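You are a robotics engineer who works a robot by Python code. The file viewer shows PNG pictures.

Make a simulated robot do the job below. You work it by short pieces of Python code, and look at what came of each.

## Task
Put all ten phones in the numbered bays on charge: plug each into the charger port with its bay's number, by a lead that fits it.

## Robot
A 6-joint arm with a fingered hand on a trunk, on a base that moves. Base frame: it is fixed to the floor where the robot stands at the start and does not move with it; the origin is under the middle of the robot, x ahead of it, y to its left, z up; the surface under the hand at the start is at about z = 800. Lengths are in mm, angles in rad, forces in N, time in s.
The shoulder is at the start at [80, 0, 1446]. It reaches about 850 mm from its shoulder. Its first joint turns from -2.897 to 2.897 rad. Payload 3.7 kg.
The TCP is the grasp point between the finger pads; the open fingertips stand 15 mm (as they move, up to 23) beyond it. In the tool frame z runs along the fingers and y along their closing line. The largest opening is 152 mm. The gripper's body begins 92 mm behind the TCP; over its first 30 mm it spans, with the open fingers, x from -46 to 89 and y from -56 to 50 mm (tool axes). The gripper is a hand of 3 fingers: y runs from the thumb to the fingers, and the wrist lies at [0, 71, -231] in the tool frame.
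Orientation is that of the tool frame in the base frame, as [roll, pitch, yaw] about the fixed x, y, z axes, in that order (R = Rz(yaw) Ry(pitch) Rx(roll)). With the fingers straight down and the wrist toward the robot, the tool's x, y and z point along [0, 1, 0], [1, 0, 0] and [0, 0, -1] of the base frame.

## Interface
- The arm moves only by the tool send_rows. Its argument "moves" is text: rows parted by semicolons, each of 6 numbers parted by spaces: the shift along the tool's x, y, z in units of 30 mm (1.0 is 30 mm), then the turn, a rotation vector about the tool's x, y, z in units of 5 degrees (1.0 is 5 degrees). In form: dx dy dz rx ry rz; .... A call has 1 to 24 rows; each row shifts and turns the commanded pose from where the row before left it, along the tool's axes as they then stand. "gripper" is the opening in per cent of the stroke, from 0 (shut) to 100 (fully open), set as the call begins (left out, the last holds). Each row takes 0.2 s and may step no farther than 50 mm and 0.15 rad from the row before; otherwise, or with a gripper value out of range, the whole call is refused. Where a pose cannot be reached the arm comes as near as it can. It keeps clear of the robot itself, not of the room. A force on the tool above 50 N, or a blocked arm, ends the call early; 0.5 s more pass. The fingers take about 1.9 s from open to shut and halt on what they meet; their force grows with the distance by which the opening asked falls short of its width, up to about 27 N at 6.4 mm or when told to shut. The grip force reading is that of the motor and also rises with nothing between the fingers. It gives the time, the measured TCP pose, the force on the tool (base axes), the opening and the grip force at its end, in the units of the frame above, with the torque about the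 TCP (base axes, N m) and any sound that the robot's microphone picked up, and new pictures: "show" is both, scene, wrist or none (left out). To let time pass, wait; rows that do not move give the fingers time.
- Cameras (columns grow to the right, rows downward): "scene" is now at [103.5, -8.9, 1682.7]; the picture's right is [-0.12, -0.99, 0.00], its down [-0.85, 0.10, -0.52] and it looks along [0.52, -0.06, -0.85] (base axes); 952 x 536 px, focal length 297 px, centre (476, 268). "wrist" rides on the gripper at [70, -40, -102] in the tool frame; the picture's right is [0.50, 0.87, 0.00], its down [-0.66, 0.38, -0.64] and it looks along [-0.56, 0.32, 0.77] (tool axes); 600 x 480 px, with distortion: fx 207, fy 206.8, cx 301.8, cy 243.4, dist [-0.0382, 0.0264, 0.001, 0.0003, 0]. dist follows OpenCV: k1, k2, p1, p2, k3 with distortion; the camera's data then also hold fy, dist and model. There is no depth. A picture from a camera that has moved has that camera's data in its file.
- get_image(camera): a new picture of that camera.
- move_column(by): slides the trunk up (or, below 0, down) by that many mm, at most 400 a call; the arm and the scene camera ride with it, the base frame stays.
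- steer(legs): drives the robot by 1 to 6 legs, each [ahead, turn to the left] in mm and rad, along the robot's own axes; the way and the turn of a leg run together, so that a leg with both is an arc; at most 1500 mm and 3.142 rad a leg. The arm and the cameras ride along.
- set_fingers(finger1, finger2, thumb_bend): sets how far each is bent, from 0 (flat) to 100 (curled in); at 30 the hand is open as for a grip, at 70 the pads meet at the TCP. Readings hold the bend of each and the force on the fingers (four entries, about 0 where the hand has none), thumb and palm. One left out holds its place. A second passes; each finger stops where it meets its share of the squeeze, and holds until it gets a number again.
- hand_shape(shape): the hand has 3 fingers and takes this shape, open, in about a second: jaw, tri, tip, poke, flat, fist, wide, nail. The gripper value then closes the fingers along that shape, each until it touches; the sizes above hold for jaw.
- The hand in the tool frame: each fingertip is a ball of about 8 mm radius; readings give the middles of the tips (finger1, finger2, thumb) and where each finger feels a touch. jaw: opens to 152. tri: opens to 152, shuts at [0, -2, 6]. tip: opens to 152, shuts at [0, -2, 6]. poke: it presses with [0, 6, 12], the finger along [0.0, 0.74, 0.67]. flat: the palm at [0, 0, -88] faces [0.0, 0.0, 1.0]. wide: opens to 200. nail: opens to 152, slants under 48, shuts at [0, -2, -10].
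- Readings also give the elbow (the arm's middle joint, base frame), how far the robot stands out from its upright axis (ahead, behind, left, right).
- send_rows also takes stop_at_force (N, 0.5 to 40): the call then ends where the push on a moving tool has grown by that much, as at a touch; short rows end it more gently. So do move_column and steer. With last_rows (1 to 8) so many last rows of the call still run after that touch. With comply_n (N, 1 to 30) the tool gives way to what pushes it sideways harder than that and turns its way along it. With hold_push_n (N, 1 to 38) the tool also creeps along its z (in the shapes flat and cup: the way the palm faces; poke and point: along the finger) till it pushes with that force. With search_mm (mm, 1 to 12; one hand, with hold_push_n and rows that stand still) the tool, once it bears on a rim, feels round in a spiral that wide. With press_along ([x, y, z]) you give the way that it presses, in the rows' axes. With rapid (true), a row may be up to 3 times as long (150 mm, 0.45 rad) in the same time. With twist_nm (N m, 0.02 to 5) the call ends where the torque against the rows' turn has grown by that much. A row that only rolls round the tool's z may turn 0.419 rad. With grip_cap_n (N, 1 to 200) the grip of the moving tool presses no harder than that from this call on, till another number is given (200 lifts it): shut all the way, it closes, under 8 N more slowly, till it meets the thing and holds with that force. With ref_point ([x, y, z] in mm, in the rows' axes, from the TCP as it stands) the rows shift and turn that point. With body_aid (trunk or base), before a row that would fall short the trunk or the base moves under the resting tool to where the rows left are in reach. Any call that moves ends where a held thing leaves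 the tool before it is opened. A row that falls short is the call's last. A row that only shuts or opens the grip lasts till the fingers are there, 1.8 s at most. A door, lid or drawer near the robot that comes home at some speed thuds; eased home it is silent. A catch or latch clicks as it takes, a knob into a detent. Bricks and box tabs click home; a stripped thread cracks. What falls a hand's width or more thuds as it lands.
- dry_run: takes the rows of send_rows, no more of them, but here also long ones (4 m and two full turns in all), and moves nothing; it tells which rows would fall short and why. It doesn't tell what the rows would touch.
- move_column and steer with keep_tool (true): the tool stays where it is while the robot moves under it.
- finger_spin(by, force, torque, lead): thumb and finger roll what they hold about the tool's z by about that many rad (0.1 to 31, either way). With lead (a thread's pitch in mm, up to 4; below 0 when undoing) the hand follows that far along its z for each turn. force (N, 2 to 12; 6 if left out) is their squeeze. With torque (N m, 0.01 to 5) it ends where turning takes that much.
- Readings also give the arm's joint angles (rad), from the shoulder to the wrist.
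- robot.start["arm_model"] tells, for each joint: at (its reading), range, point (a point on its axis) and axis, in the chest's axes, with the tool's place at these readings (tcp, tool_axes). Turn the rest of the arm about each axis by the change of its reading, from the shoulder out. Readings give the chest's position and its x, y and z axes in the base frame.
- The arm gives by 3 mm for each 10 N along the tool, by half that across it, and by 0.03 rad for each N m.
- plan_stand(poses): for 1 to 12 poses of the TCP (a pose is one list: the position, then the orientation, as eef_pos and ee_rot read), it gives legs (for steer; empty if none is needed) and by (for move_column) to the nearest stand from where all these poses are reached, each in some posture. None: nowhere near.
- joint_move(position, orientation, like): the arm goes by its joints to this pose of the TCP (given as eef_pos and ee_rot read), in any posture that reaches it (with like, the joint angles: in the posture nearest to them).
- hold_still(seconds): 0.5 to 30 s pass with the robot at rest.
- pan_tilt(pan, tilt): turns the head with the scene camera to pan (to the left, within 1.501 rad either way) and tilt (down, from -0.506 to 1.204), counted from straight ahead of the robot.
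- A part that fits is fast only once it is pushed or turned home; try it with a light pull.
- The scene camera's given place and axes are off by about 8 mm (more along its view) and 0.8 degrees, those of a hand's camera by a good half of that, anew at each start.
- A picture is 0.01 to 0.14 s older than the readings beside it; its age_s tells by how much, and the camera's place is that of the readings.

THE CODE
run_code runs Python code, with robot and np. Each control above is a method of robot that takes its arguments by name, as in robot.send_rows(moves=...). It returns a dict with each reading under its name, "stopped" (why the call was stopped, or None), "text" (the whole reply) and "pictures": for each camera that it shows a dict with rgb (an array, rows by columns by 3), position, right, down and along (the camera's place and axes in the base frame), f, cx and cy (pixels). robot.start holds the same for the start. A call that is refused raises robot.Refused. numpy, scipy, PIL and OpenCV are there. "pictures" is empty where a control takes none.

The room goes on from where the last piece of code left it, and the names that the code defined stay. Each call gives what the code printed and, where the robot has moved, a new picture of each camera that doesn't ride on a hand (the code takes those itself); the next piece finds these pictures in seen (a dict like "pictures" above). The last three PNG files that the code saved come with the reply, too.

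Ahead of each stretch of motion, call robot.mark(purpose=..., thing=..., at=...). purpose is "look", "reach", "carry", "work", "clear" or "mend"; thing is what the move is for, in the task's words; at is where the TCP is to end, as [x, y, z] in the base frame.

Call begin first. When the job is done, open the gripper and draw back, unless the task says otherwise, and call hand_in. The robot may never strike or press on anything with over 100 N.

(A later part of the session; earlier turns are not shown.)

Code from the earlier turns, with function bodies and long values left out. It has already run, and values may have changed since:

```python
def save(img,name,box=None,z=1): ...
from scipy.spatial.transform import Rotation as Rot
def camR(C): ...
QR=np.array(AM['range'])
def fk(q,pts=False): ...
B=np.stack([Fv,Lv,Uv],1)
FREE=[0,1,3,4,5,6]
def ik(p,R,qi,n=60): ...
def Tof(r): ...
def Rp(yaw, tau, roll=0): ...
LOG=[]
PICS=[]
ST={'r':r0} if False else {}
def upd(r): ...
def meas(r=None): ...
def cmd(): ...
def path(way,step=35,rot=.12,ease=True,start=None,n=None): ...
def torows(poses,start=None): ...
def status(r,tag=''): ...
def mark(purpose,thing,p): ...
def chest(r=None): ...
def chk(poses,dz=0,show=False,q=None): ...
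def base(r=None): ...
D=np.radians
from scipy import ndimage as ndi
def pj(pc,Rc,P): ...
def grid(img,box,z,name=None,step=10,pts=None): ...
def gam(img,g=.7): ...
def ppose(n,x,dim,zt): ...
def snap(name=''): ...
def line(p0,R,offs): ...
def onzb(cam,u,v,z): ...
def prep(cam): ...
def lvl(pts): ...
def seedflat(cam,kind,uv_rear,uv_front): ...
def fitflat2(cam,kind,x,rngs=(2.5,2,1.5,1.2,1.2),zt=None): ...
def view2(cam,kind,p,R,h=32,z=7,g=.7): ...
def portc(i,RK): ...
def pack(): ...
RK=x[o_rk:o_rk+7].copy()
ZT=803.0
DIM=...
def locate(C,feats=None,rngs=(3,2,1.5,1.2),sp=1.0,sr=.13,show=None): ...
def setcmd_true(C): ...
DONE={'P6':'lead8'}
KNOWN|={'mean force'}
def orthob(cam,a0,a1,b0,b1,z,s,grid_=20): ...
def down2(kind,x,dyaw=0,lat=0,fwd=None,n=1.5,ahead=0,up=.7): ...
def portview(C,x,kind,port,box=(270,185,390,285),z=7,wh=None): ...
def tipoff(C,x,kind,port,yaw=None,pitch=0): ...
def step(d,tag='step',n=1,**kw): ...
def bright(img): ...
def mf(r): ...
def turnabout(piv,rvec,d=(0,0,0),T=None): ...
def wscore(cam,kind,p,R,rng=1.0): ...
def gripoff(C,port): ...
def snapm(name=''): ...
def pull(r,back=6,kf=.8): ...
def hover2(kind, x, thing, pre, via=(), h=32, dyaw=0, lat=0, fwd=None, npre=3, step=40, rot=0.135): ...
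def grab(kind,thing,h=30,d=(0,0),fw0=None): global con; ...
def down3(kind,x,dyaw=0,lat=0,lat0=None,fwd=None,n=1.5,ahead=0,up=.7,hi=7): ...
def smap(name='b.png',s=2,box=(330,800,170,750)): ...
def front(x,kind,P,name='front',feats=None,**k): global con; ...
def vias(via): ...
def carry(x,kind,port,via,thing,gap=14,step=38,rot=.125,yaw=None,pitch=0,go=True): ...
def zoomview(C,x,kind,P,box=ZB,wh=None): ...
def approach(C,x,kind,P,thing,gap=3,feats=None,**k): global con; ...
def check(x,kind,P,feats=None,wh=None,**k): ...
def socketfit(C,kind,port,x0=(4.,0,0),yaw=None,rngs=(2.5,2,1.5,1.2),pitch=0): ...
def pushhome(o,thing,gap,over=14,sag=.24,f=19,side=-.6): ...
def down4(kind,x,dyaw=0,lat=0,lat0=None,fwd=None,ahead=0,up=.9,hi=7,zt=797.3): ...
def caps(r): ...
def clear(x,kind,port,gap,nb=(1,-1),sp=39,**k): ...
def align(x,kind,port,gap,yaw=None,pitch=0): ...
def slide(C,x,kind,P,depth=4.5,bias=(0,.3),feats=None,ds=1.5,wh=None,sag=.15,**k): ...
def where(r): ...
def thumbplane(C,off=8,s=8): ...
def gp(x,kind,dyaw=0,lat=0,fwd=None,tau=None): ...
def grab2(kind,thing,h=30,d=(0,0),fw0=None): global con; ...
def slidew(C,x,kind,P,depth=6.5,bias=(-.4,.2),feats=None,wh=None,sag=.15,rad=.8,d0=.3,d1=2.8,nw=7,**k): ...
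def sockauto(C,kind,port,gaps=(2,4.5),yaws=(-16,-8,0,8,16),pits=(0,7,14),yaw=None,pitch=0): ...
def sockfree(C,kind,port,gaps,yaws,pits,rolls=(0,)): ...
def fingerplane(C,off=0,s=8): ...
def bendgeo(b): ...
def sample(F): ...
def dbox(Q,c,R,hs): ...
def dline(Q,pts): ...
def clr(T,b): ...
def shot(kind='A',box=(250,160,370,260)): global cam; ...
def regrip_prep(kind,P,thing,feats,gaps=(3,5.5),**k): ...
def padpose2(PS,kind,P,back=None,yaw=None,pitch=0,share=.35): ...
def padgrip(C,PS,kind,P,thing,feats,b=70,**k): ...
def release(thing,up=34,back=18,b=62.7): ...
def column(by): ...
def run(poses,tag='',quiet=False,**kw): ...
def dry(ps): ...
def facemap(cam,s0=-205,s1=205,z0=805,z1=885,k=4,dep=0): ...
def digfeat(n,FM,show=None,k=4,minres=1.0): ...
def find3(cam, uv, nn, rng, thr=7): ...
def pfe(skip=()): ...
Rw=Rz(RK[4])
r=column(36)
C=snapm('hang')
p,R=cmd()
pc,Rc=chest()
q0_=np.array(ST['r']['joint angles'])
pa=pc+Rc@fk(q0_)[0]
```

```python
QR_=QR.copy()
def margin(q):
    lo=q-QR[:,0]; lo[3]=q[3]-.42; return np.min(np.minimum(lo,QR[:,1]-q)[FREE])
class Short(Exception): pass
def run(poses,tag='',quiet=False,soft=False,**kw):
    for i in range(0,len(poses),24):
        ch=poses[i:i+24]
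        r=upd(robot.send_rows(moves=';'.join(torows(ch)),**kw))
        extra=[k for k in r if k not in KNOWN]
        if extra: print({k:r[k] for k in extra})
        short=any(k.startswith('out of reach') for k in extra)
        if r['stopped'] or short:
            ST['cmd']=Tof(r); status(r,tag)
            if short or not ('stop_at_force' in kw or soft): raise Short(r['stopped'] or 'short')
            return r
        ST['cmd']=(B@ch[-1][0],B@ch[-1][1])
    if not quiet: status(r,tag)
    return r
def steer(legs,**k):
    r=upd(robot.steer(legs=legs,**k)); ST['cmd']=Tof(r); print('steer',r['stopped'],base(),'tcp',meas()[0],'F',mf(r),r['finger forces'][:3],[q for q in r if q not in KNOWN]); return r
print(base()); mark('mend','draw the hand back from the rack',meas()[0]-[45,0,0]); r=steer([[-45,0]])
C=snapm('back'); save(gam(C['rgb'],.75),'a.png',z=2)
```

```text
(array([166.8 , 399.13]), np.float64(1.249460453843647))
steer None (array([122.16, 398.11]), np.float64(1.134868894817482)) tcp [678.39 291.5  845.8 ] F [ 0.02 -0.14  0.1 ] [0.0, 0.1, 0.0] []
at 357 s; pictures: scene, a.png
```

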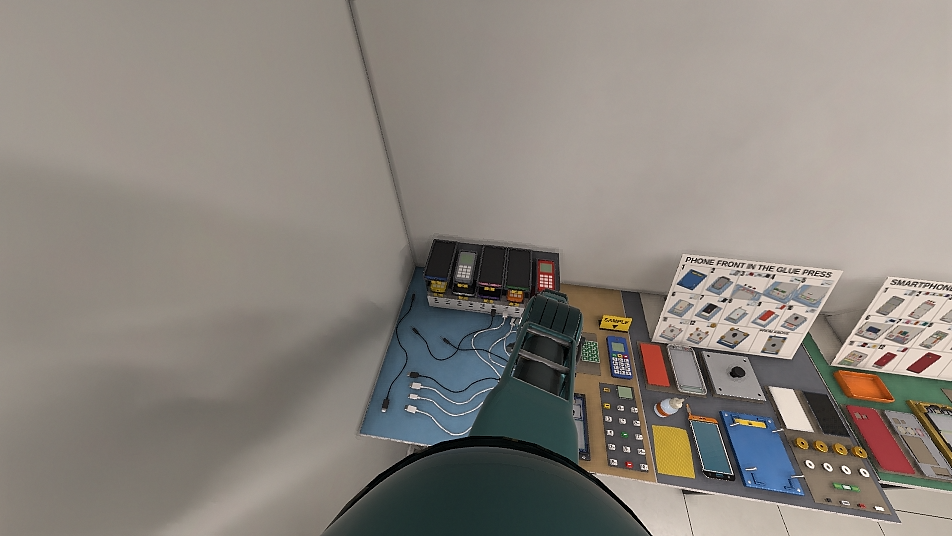

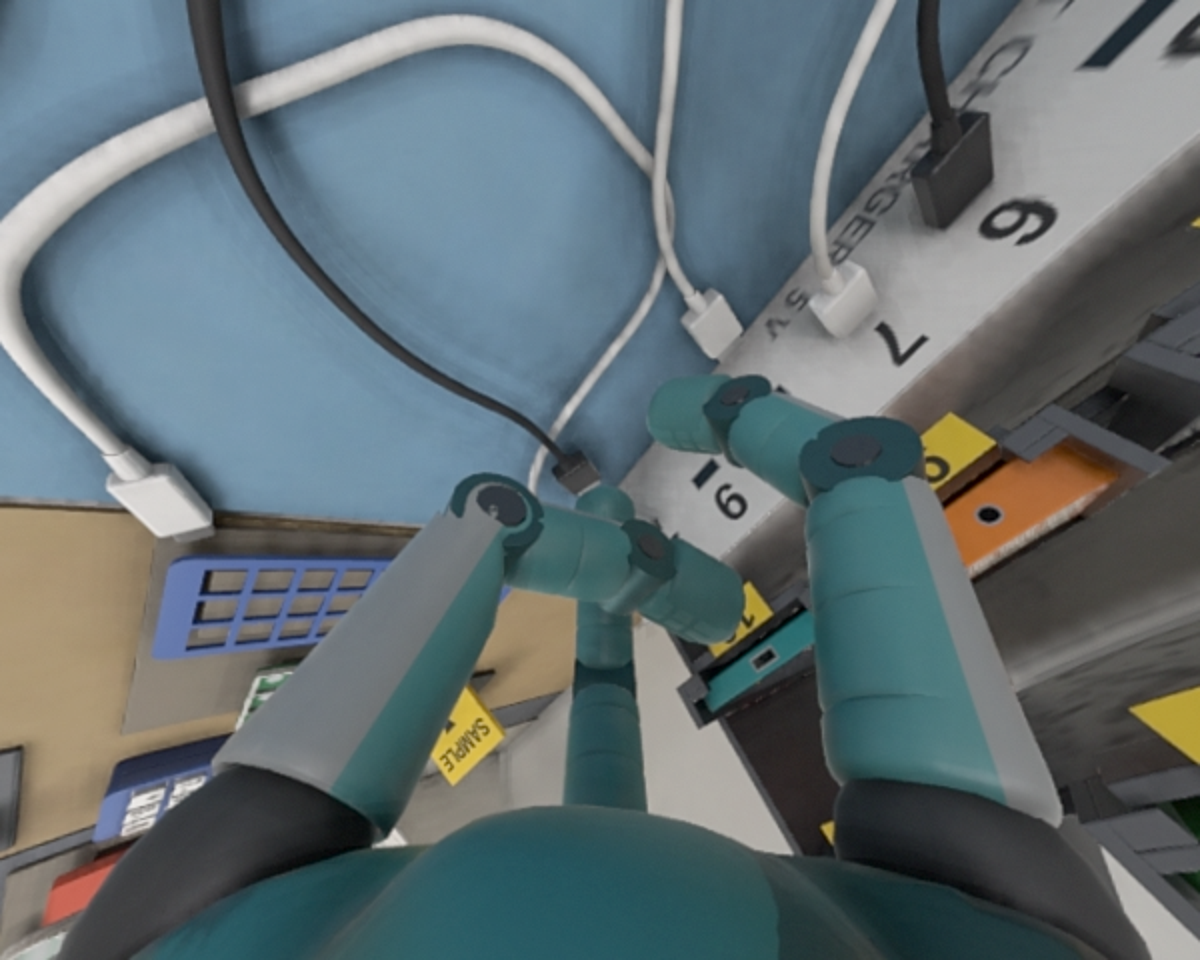

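```python
DONE.pop('P8',None); FE=pfe(()); locate(C,FE); cam=C['cam']
xa6=seedflat(cam,'A',(349,151),(366,171)); xa6,*e=fitflat2(cam,'A',xa6); print(xa6[:2],np.degrees(xa6[2]),e)
xa9=seedflat(cam,'A',(283,230),(294,242)); xa9,*e=fitflat2(cam,'A',xa9); print(xa9[:2],np.degrees(xa9[2]),e)
save(orthob(cam,560,760,180,420,ZT+2,4),'a.png')
save(np.hstack([view2(cam,'A',*ppose(0,xa6,DIM['A'],ZT),h=36,z=10),view2(cam,'A',*ppose(0,xa9,DIM['A'],ZT),h=36,z=10)]),'b.png')
```

```text
locate [-0.51  0.61  0.21  0.06 -0.01 -0.04] sd [0.2  0.13 0.16] rms 0.22 [('P5', 19), ('P9', 24), ('D5', 10), ('D6', 51), ('D7', 33), ('D9', 52)]
[736.15 336.48] -10.916267969324585 [1.19, 154, 166]
[720.65 252.18] -28.5293140071671 [0.86, 137, 165]
at 357 s; pictures: a.png, b.png
```

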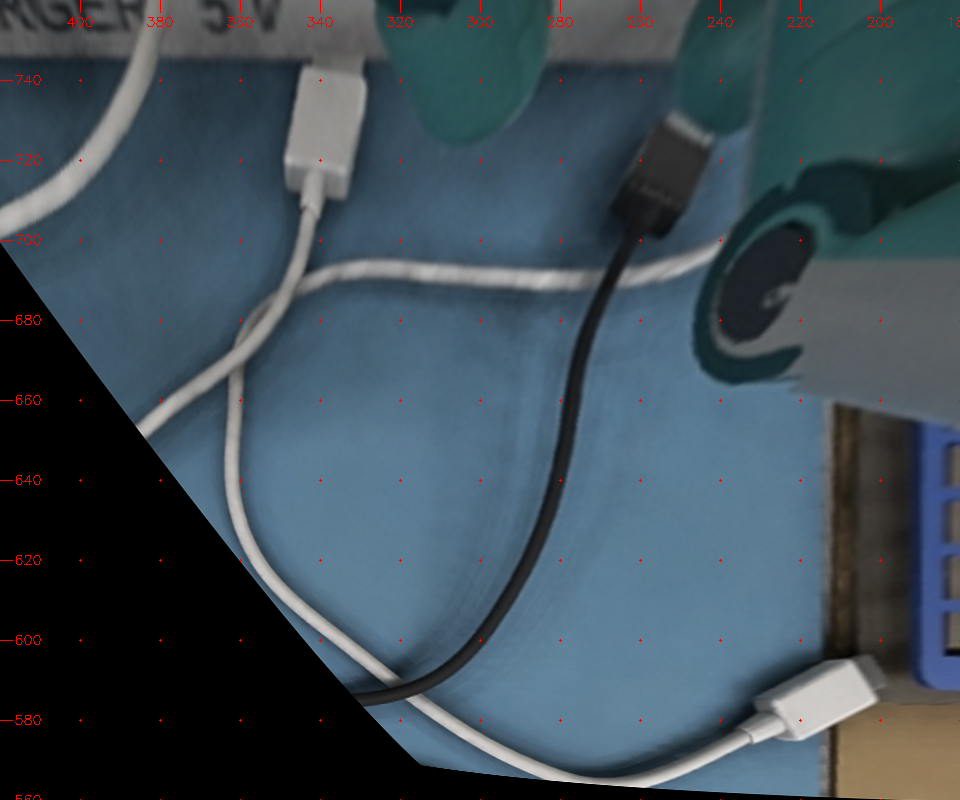

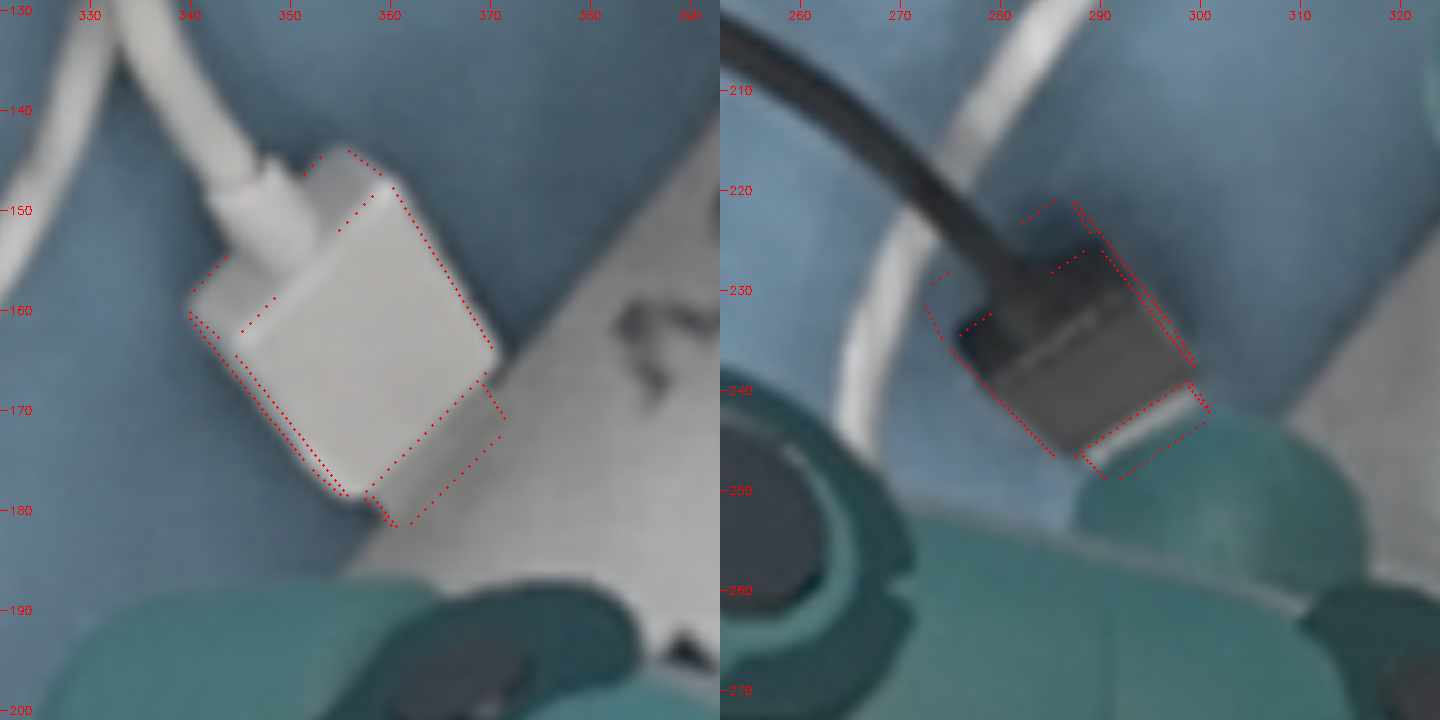

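```python
def jmove(p,R,seed):
    pc,Rc=chest(); q1,e=ik(Rc.T@(np.array(p,float)-pc),Rc.T@R,seed); q0_=np.array(ST['r']['joint angles'])
    print(q1.round(2),round(e,4),[(pc+Rc@fk(q0_+(q1-q0_)*s)[0]).round(0).tolist() for s in (.15,.3,.45,.6,.8,1)]); return q1
pt=np.array([605,300,915.]); Rt=Rp(D(-30),D(45)); q1=jmove(pt,Rt,[.3,.4,0,1.1,0,-1.4,-.4])
mark('mend','USB-A plug of the black lead for port 9',[650,300,880])
r=upd(robot.joint_move(position=(B@pt).tolist(),orientation=Rot.from_matrix(B@Rt).as_euler('xyz').tolist(),like=q1.tolist())); ST['cmd']=Tof(r); print(r['stopped'],r['joint angles'],meas()[0])
assert r['joint angles'][3]>.6 and abs(meas()[0][2]-915)<6
r=steer([[48,0]]); column(-33)
C2=snapm('look'); locate(C2,FE); save(gam(C2['rgb'],.75),'a.png',z=2); S=smap()
```

```text
[ 0.16  0.04  0.    1.64 -0.03 -1.6   0.38] 0.0 [[688.0, 289.0, 837.0], [690.0, 288.0, 835.0], [685.0, 289.0, 841.0], [673.0, 291.0, 853.0], [645.0, 295.0, 879.0], [605.0, 300.0, 915.0]]
None [0.157, 0.024, 0.0, 1.655, -0.031, -1.597, 0.387] [605.55 299.78 915.4 ]
steer None (array([172.25, 401.11]), np.float64(1.1921646743305645)) tcp [655.97 301.25 913.7 ] F [-0.64 -0.01 -0.5 ] [0.1, 0.0, 0.0] []
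column None -30.0 expected [655.97 301.25 883.7 ] meas [654.09 300.94 882.5 ]
locate [ 0.22 -0.26  0.16 -0.02 -0.01  0.01] sd [0.32 0.2  0.22] rms 0.28 [('P8', 24), ('P9', 24), ('D7', 33), ('D8', 54), ('D9', 52), ('D10', 10)]
at 362 s; pictures: scene, a.png, b.png
```

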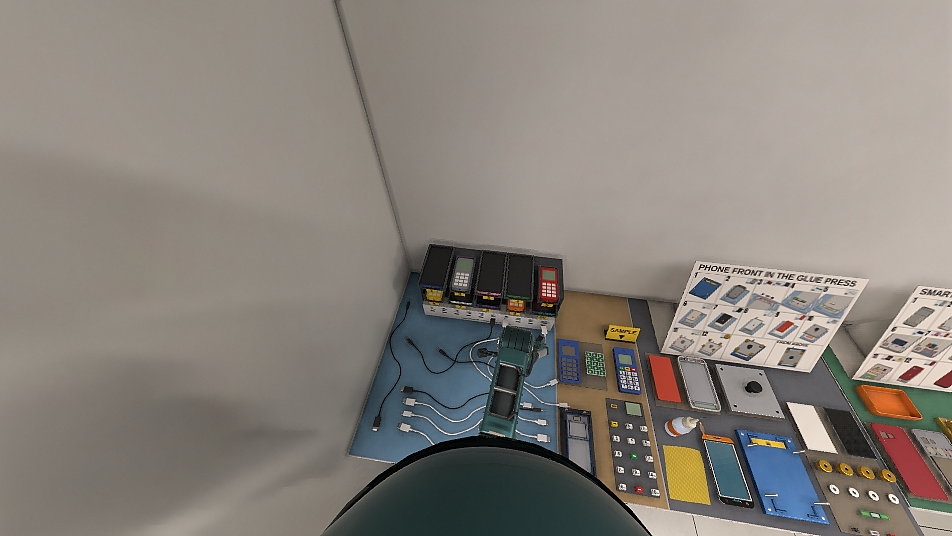

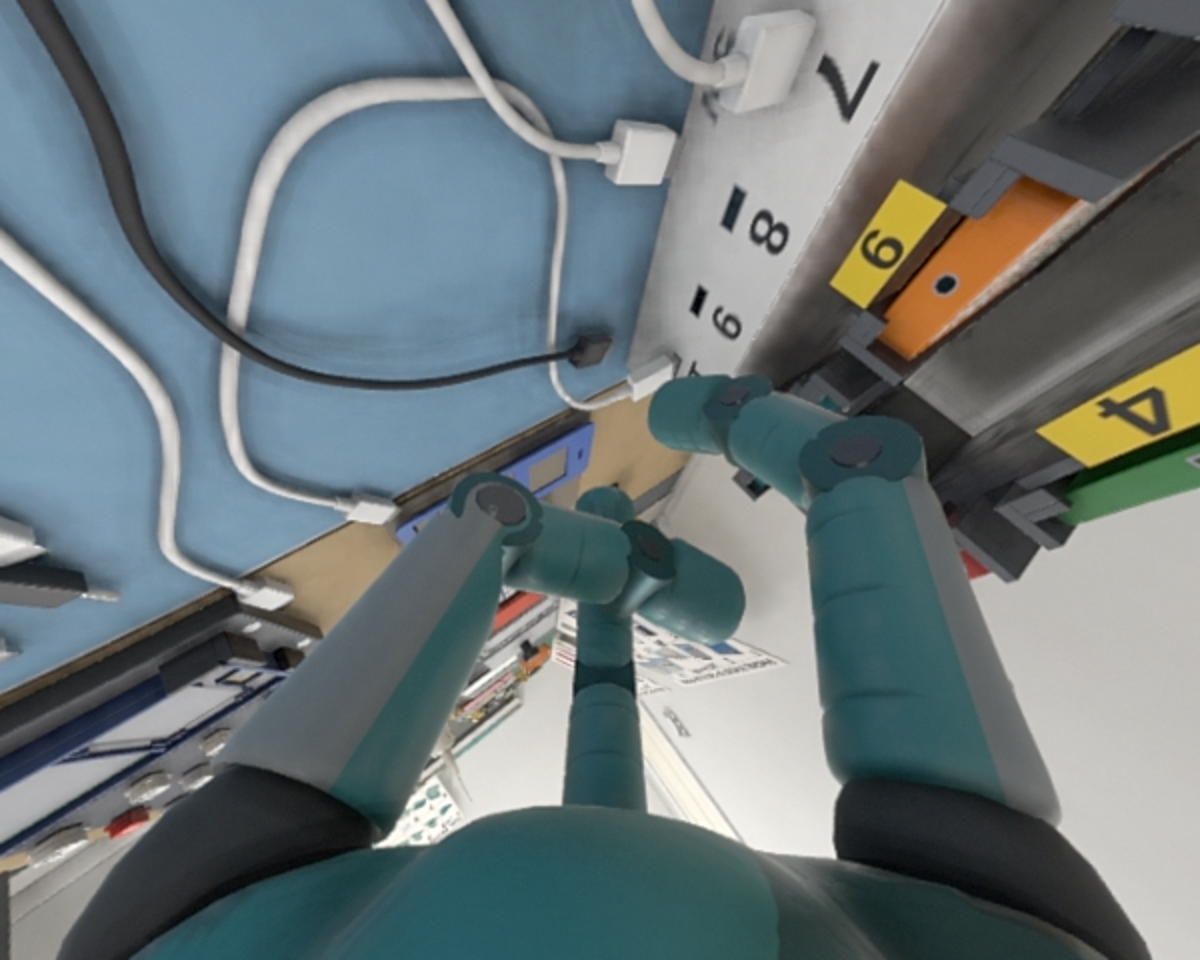

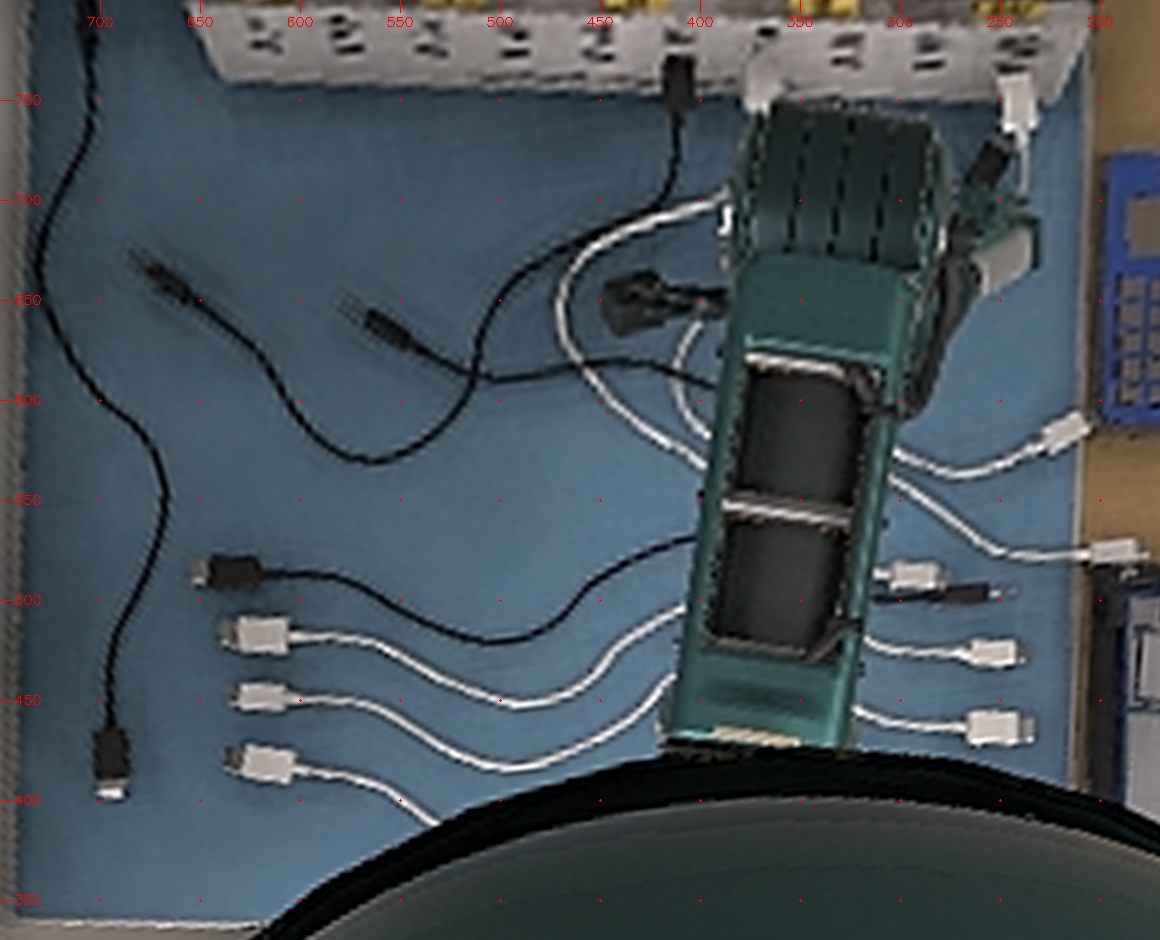

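```python
def trace(cam,pts,dark,n=60,w=5):
    prep(cam); pts=np.array(pts,float); from scipy.interpolate import splprep,splev
    for it in range(2):
        tck,_=splprep(pts.T,s=0 if it==0 else len(pts)*.08,k=min(3,len(pts)-1)); u=np.linspace(0,1,n); q=np.array(splev(u,tck)).T; t=np.array(splev(u,tck,der=1)).T; t/=np.linalg.norm(t,axis=1)[:,None]; nn=np.c_[-t[:,1],t[:,0]]
        ts=np.arange(-w,w+.01,.25); pp=q[:,None]+nn[:,None]*ts[None,:,None]; pr=np.stack([ndi.map_coordinates(s_,[pp[...,1],pp[...,0]],order=3,prefilter=False,mode='nearest') for s_ in cam['sp']],-1)
        v=(-pr[...,2] if dark else pr[...,0]-.5*pr[...,2]); v=v-v.min(1,keepdims=True); v=(v/v.max(1,keepdims=True)-.45).clip(0,.25); pts=q+nn*((v*ts).sum(1)/v.sum(1))[:,None]
    return pts
def triang(c1,p1,c2,p2):
    out=[]; from scipy.spatial import cKDTree
    d=np.linspace(0,len(p2)-1,len(p2)*20); tr=cKDTree(np.c_[np.interp(d,np.arange(len(p2)),p2[:,0]),np.interp(d,np.arange(len(p2)),p2[:,1])])
    for u,v in p1:
        X=np.array([onzb(c1,u,v,z) for z in np.arange(798,840,.25)]); e=tr.query(pj(c2['position'],camR(c2),X))[0]; i=e.argmin(); out.append(np.r_[X[i],e[i],np.ptp(X[e<e[i]+.6][:,2])])
    return np.array(out)
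c1,c2=C['cam'],C2['cam']; print(c1['position'],c2['position'])
k1=trace(c1,np.array([(550,447),(500,410),(420,365),(340,305),(275,225),(235,150)])/2,True,w=8); k2=trace(c2,np.array([(560,355),(480,373),(400,384),(320,378),(260,357),(200,312),(150,255)])/2,True,w=7)
K9=triang(c1,k1,c2,k2); print(K9[::5])
k1=trace(c1,np.array([(690,292),(670,255),(660,200),(664,130),(670,60),(675,5)])/2,False,w=5); k2=trace(c2,np.array([(595,153),(550,146),(510,118),(480,75),(455,35),(437,3)])/2,False,w=6)
K6=triang(c1,k1,c2,k2); print(K6[::5])
y,PS=sockfree(C2,'A',portc(10,RK),(0.5,3,5),(-8,0,8),(0,6)); save(grid(bright(C2['rgb']),(270,150,360,220),12),'b.png')
```

```text
[592.96 342.18 923.46] [602.97 405.91 928.26]
[[682.05 276.2  819.     0.04   2.25]
 [664.7  282.84 820.75   0.07   2.25]
 [651.3  285.75 820.75   0.09   2.25]
 [640.3  287.09 819.5    0.06   2.  ]
 [630.56 289.08 818.5    0.1    2.  ]
 [622.13 291.5  817.25   0.04   1.75]
 [614.83 294.49 816.     0.09   2.  ]
 [608.52 297.73 814.75   0.05   1.75]
 [603.05 300.97 813.5    0.09   1.75]
 [598.36 304.24 812.25   0.09   2.  ]
 [594.51 307.81 811.25   0.05   2.  ]
 [591.48 311.65 810.5    0.04   2.25]]
[[705.98 342.39 805.5    0.41   1.5 ]
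 [693.7  345.02 807.25   0.13   1.25]
 [684.57 348.32 808.25   0.06   1.  ]
 [677.31 352.47 809.75   0.04   1.  ]
 [671.71 356.65 810.75   0.01   1.  ]
 [668.72 360.63 807.75   0.07   1.25]
 [664.22 364.48 810.     0.07   2.5 ]
 [662.25 368.67 808.5    0.11   1.25]
 [659.71 372.37 808.5    0.07   1.25]
 [656.67 375.4  809.5    1.44   1.  ]
 [651.38 376.64 814.75   8.6    2.25]
 [646.87 377.62 819.25  15.37   3.  ]]
[(np.float64(99.7), [5.6, 6.4, 1.8, 0.2, -0.2, -0.4]), (np.float64(99.1), [5.9, 5.6, 1.8, 0.1, -0.2, -0.7]), (np.float64(98.8), [6.1, 5.2, 1.6, 0.1, -0.1, -0.6]), (np.float64(98.7), [6.1, 5.2, 1.6, 0.1, -0.1, -0.6])]
at 362 s; pictures: a.png, b.png
```

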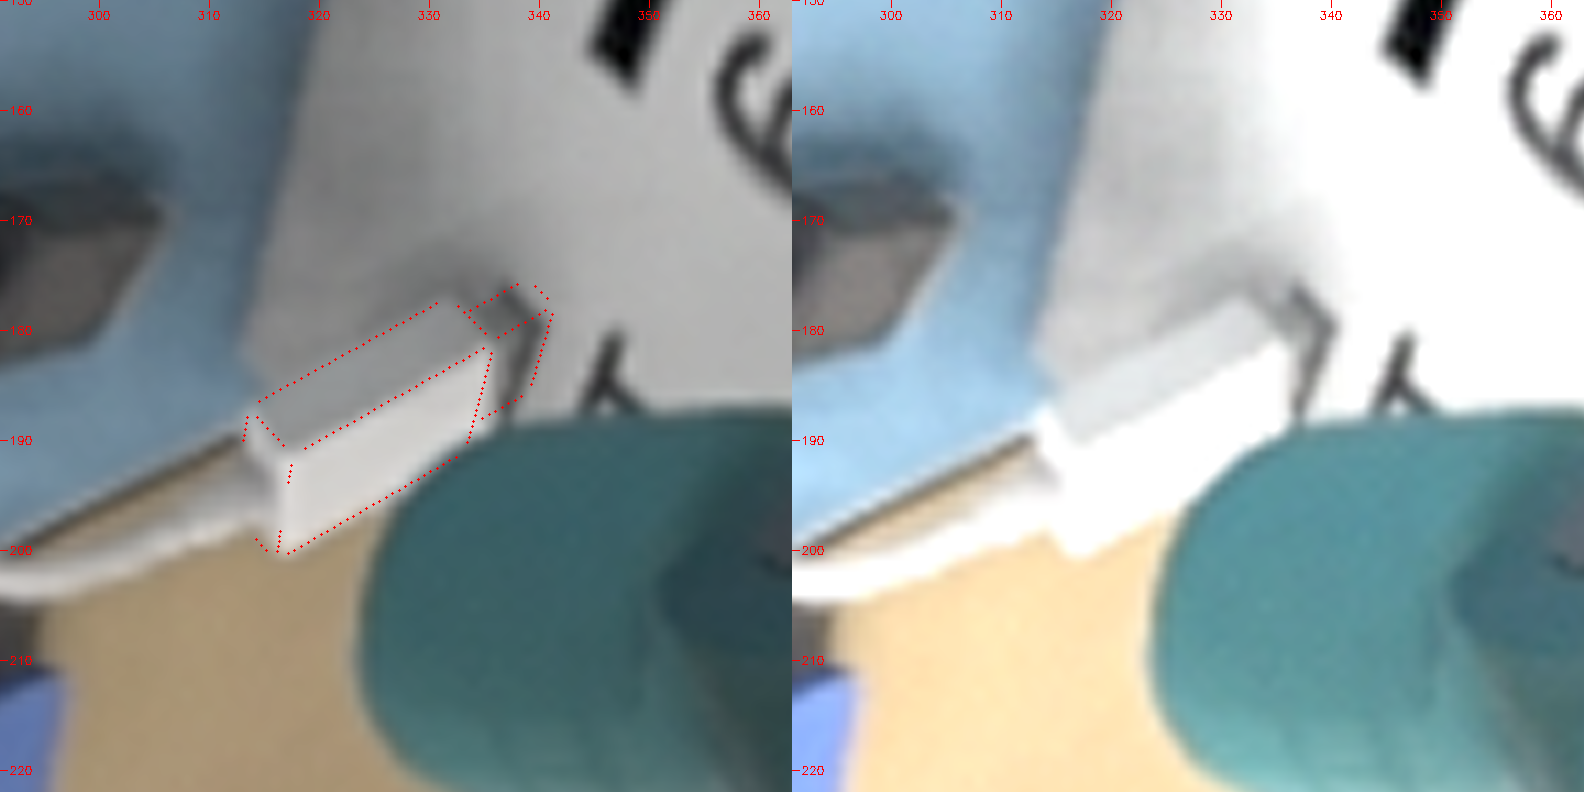

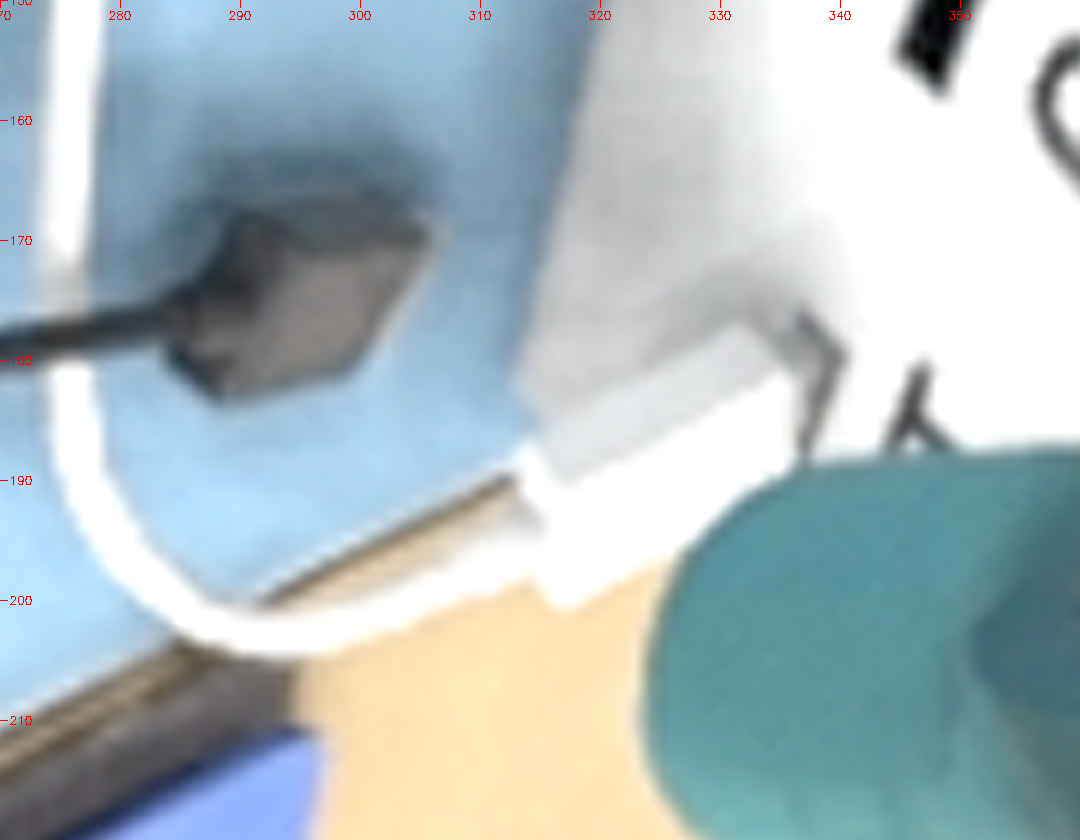

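```python
P=portc(10,RK); FE=pfe((10,)); th10='USB-A plug in port 10'; setcmd_true(C2); G=padpose2(PS,'A',P); mark('mend',th10,G[0])
ps=path([(G[0]+[-14,6,30],G[1]),(G[0]+[-2,0,17],G[1])],step=25); print(G[0],chk(ps+[G,(G[0]+[22,0,4],G[1])])[:2])
r=run(ps,'above'); C=snap('hang'); locate(C,FE); y,PS=sockauto(C,'A',P,gaps=(5,6.5),yaws=(0,6),pits=(1,6))
```

```text
[715.02 251.99 837.25] (np.float64(0.286), np.float64(0.0))
above t 364.3 stop None p [711.86 251.73 853.  ] err [-1.16 -0.25 -1.25] rerr [-0.12 -0.23  0.1 ] F [-0.49  1.01  0.  ] ff [0.0, 0.1, 0.1, 0.1, 0.1, 0.0] zc 1445.4
locate [-0.16  0.09 -0.57 -0.02 -0.    0.02] sd [0.18 0.09 0.15] rms 0.22 [('P8', 24), ('P9', 24), ('D7', 31), ('D8', 54), ('D9', 34), ('D10', 65)]
[(np.float64(78.0), [4.1, 11.6, 5.6, -0.0, 0.0, -3.1]), (np.float64(78.0), [4.1, 11.8, 5.8, -0.0, 0.0, -3.1]), (np.float64(78.0), [4.0, 11.8, 5.8, -0.0, 0.0, -3.1])]
at 364 s; pictures: scene, a.png
```

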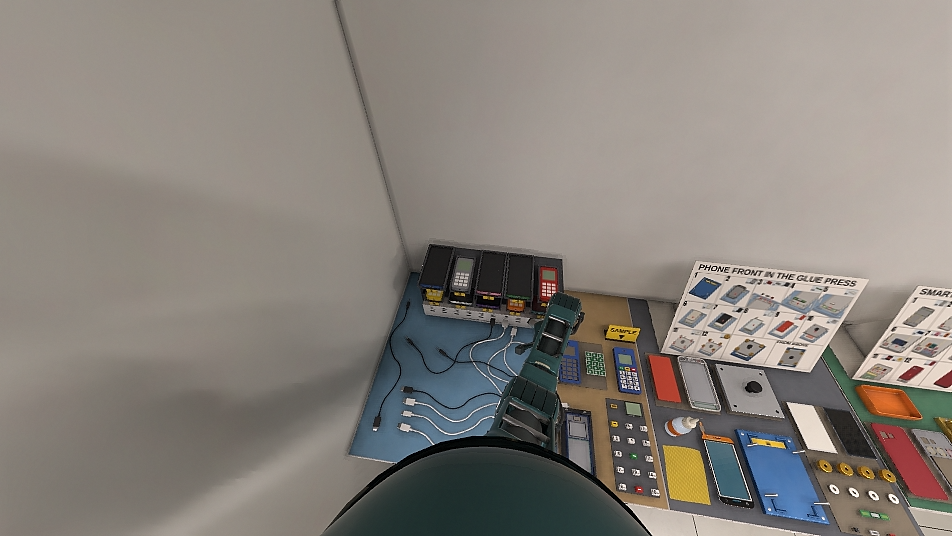

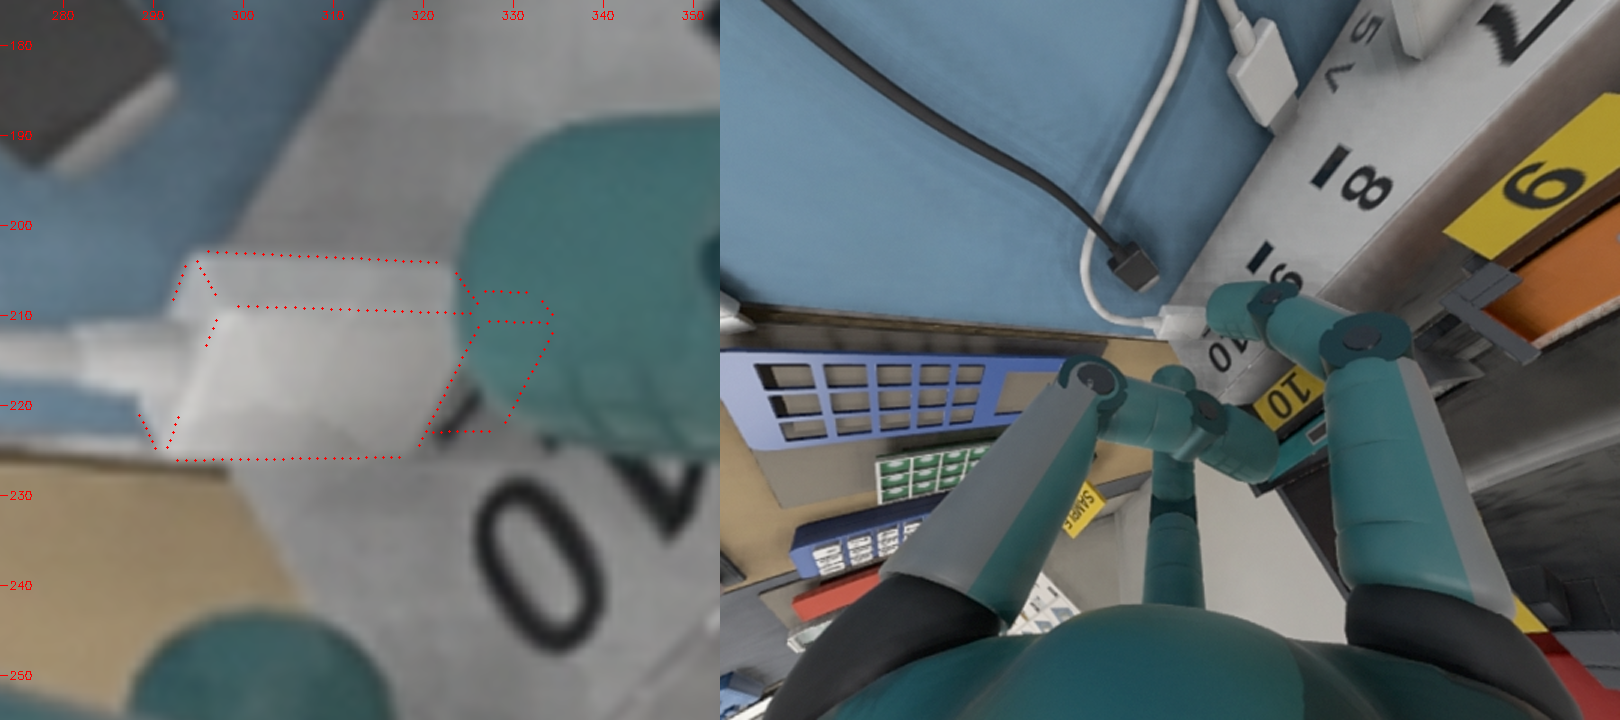

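```python
C,o=padgrip(C,PS,'A',P,th10,FE)
if o is not None:
    r=pushhome(o,th10,y[0],side=0,sag=.28); C=snapm('pushed'); locate(C,FE); where(r)
save(gam(C['rgb'],.8),'a.png',z=1.6)
```

```text
to pads t 365.5 stop None p [716.62 251.34 837.  ] err [-0.2  -0.02  0.7 ] rerr [ 0.4  -0.06  0.1 ] F [ 0.23  0.46 -0.2 ] ff [0.1, 0.0, 0.0, 0.0, 0.0, 0.0] zc 1445.4
locate [ 0.61  0.37  0.56  0.07 -0.01 -0.  ] sd [0.17 0.08 0.15] rms 0.29 [('P8', 24), ('P9', 16), ('D7', 14), ('D8', 54), ('D9', 9), ('D10', 78)]
landing [0.03 0.34 1.24] [0.1, 0.0]
trim t 366.0 stop None p [717.07 252.26 836.5 ] err [0.25 0.89 0.2 ] rerr [-0.11  0.    0.16] F [-0.05  0.42 -0.3 ] ff [0.1, 0.0, 0.0, 0.0, 0.0, 0.1] zc 1445.4
fingers None [65.0, 63.0, 100.0] [(15.3, 9.9), (16.6, 10.9), (-29.3, -40.4)] [7.1, 6.5, 0.1, 0.0, 0.0, 0.1]
[array([12.2,  7.2, -4.2]), array([12. , -8.8, -5.6])] [-0.53 -0.55  1.1 ]
locate [-0.07  0.38  0.3  -0.01 -0.    0.01] sd [0.16 0.08 0.13] rms 0.18 [('P8', 24), ('P9', 24), ('D7', 14), ('D8', 54), ('D9', 52), ('D10', 66)]
grip [-17.59  -1.77  -3.72]
push t 369.3 stop None p [723.77 253.4  841.4 ] err [-11.16   0.44  -2.82] rerr [ 0.01  0.92 -0.3 ] F [-14.33  -0.55   1.4 ] ff [12.3, 12.2, 0.0, 0.0, 0.1, 0.1] zc 1443.3
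heard None [-14.33  -0.55   1.4 ] [array([10.6,  6.6, -5.5]), array([12.5, -8.9, -5.6])]
locate [ 0.16  0.38 -0.35 -0.01 -0.    0.03] sd [0.16 0.07 0.13] rms 0.19 [('P8', 24), ('P9', 24), ('D7', 11), ('D8', 54), ('D9', 52), ('D10', 71)]
F [-14.33  -0.55   1.4 ] T [-0.01  0.07 -0.06] acts at y,z [-4. -5.]
at 369 s; pictures: scene, a.png
```

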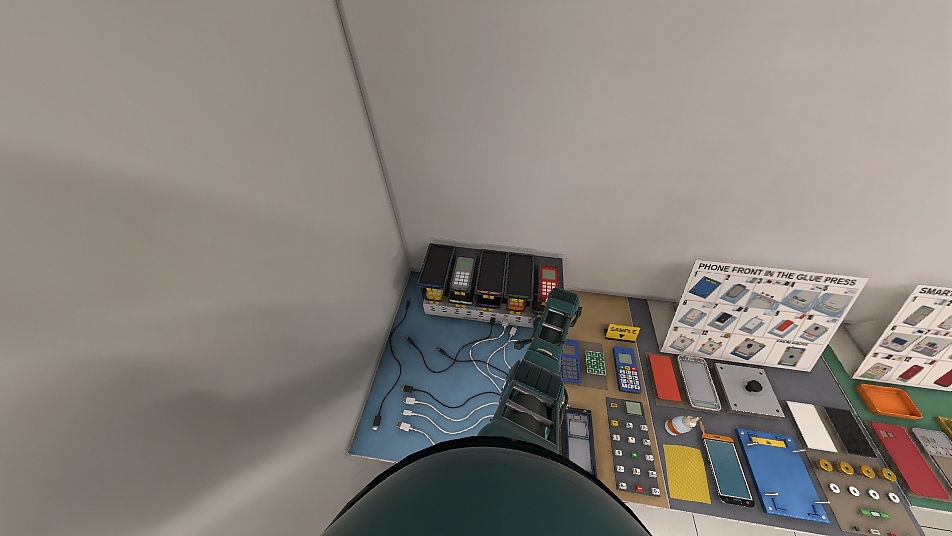

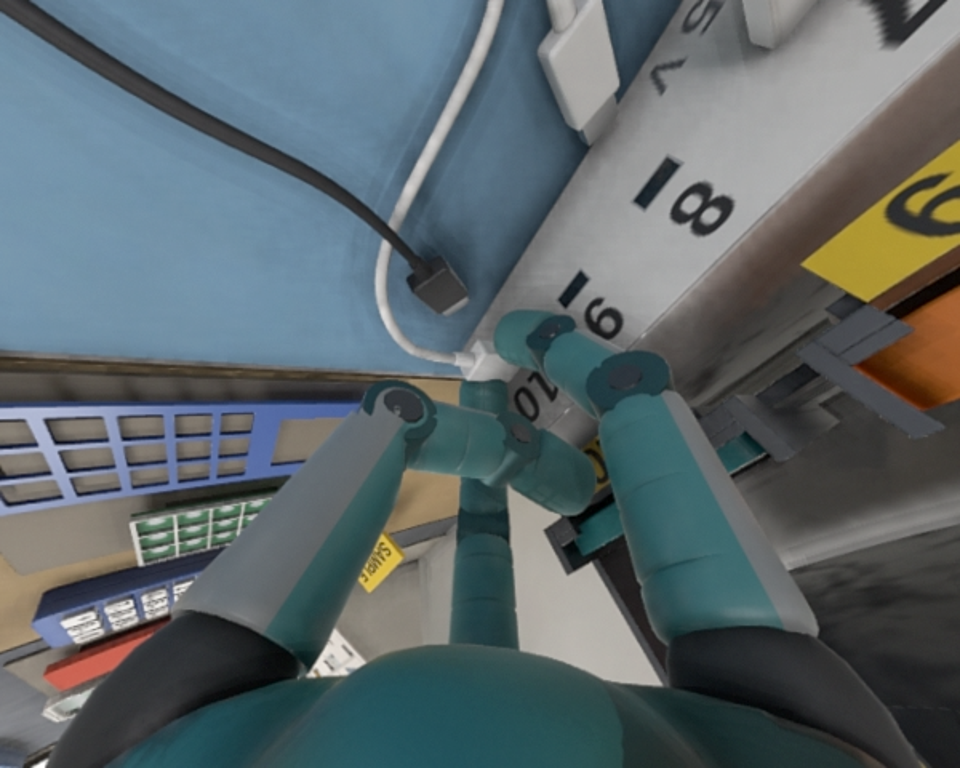

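```python
print(gripoff(C,P)); p,R=cmd()
r=run(line(p,R,[Rw@[1,-.2,1],Rw@[3,-.3,2],Rw@[5,-.4,2.7]]),'push',stop_at_force=6); print('heard',r.get('heard')); where(r); C=snapm('pushed'); locate(C,FE); print(gripoff(C,P))
y,PS=sockfree(C,'A',P,(0,2),(0,5),(0,5))
```

```text
[-11.2   -0.24  -0.35]
push t 370.3 stop None p [725.71 254.93 841.8 ] err [-14.22   2.42  -5.12] rerr [ 0.13  1.32 -0.3 ] F [-19.07  -0.3   -1.9 ] ff [14.2, 16.7, 0.0, 0.1, 0.0, 0.0] zc 1441.2
heard None
F [-19.07  -0.3   -1.9 ] T [ 0.    0.16 -0.1 ] acts at y,z [-5. -9.]
locate [-0.16 -1.28 -0.08 -0.   -0.    0.01] sd [0.17 0.07 0.14] rms 0.2 [('P8', 24), ('P9', 24), ('D7', 6), ('D8', 54), ('D9', 52), ('D10', 73)]
[-8.24 -1.44  0.19]
[(np.float64(44.1), [-1.3, 4.0, 3.6, 0.0, 0.0, 3.9]), (np.float64(40.9), [-1.3, 5.5, 7.7, -0.1, 0.0, 6.4]), (np.float64(40.8), [-1.2, 6.5, 7.8, -0.0, 0.0, 4.4]), (np.float64(40.5), [-1.3, 1.9, 3.4, -0.1, 0.1, 5.6])]
at 371 s; pictures: scene, a.png
```

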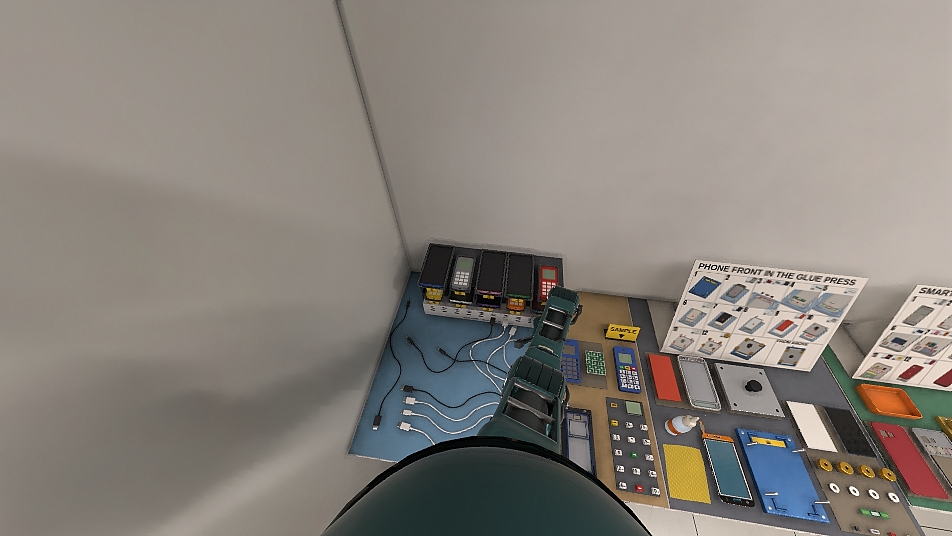

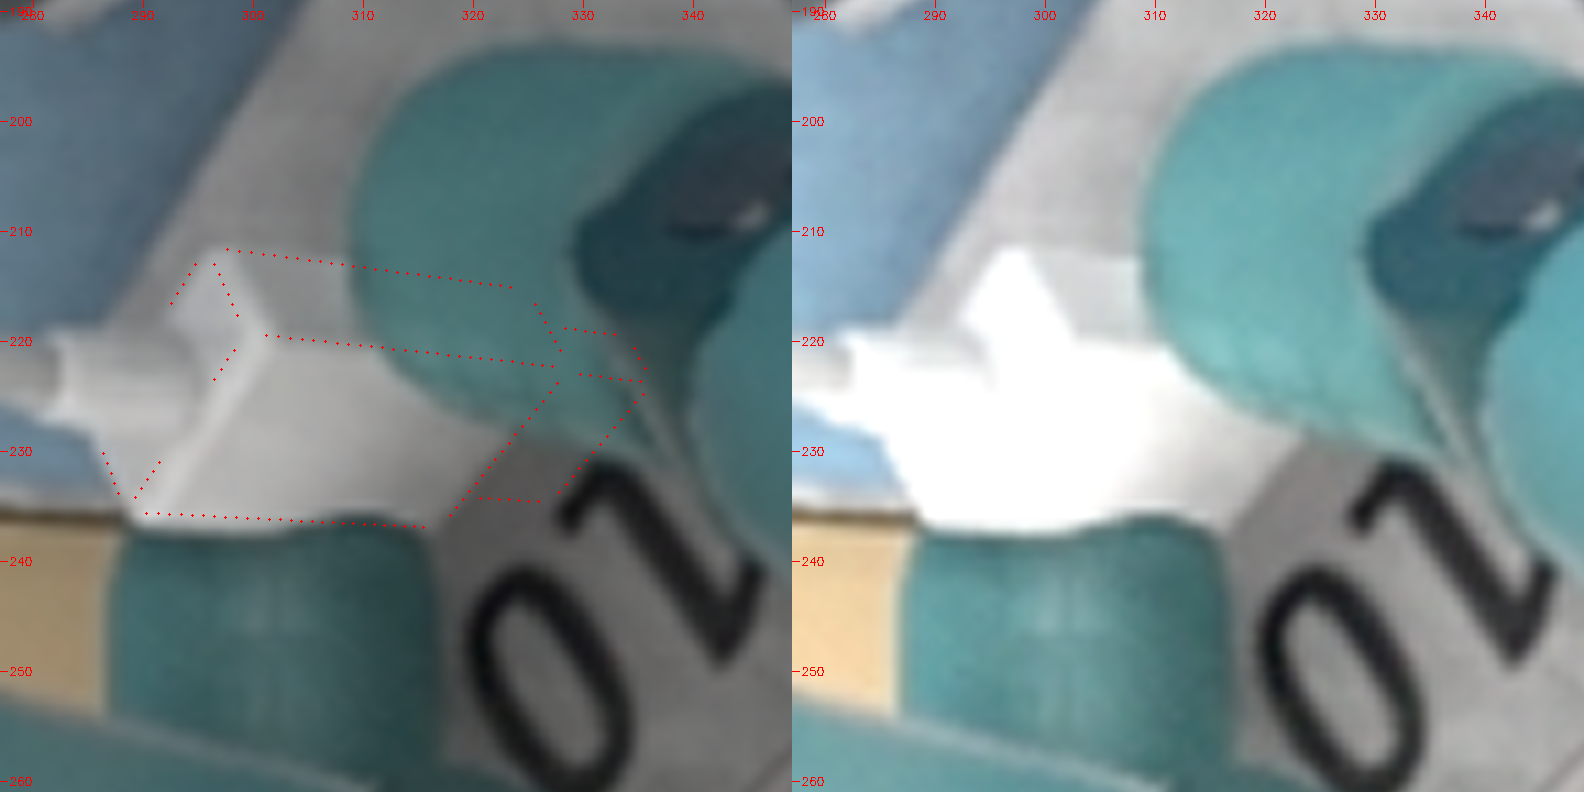

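```python
def topat(C,P,z,s=14,h=(34,8,16)):
    return orthob(C['cam'],round(P[0])-h[0],round(P[0])+h[1],round(P[1])-h[2],round(P[1])+h[2],z,s,5)
ims=[gam(topat(c,P,P[2]+3.5),.9) for c in (PICS[57],PICS[58],PICS[59],C)]; save(np.hstack(ims),'a.png'); print(P)
for l in LOG:
    if l.get('heard'): print(l['t'],l['heard'],mf(l),(B.T@np.array(l['eef_pos'])).round(1),l.get('touch') and lvl(l['touch']))
```

```text
[746.42 252.42 836.07]
108.0 snap [-13.26   1.15   1.8 ] [723.3 407.2 839. ] [array([11.3,  7.1, -5.7]), array([12.1, -8.7, -5.7])]
157.4 snap [-12.82   2.06  -1.47] [725.4 251.6 841. ] [array([13.3,  9.8, -5. ]), array([10.9, -6.2, -5.1])]
189.7 snap [-14.18  -0.03   2.5 ] [723.5 330.1 842.7] [array([12.4,  8.2, -4.6]), array([12.5, -7.8, -5.6])]
303.6 snap [-17.03   1.03  -0.8 ] [724.7 368.9 842.7] [array([10.5,  7.8, -5.4]), array([12.1, -7.7, -6. ])]
352.3 pop [-11.27  10.99  19.5 ] [726.9 296.9 810.1] [array([  5.9, -38.7,  25.4])]
at 371 s; pictures: a.png
```

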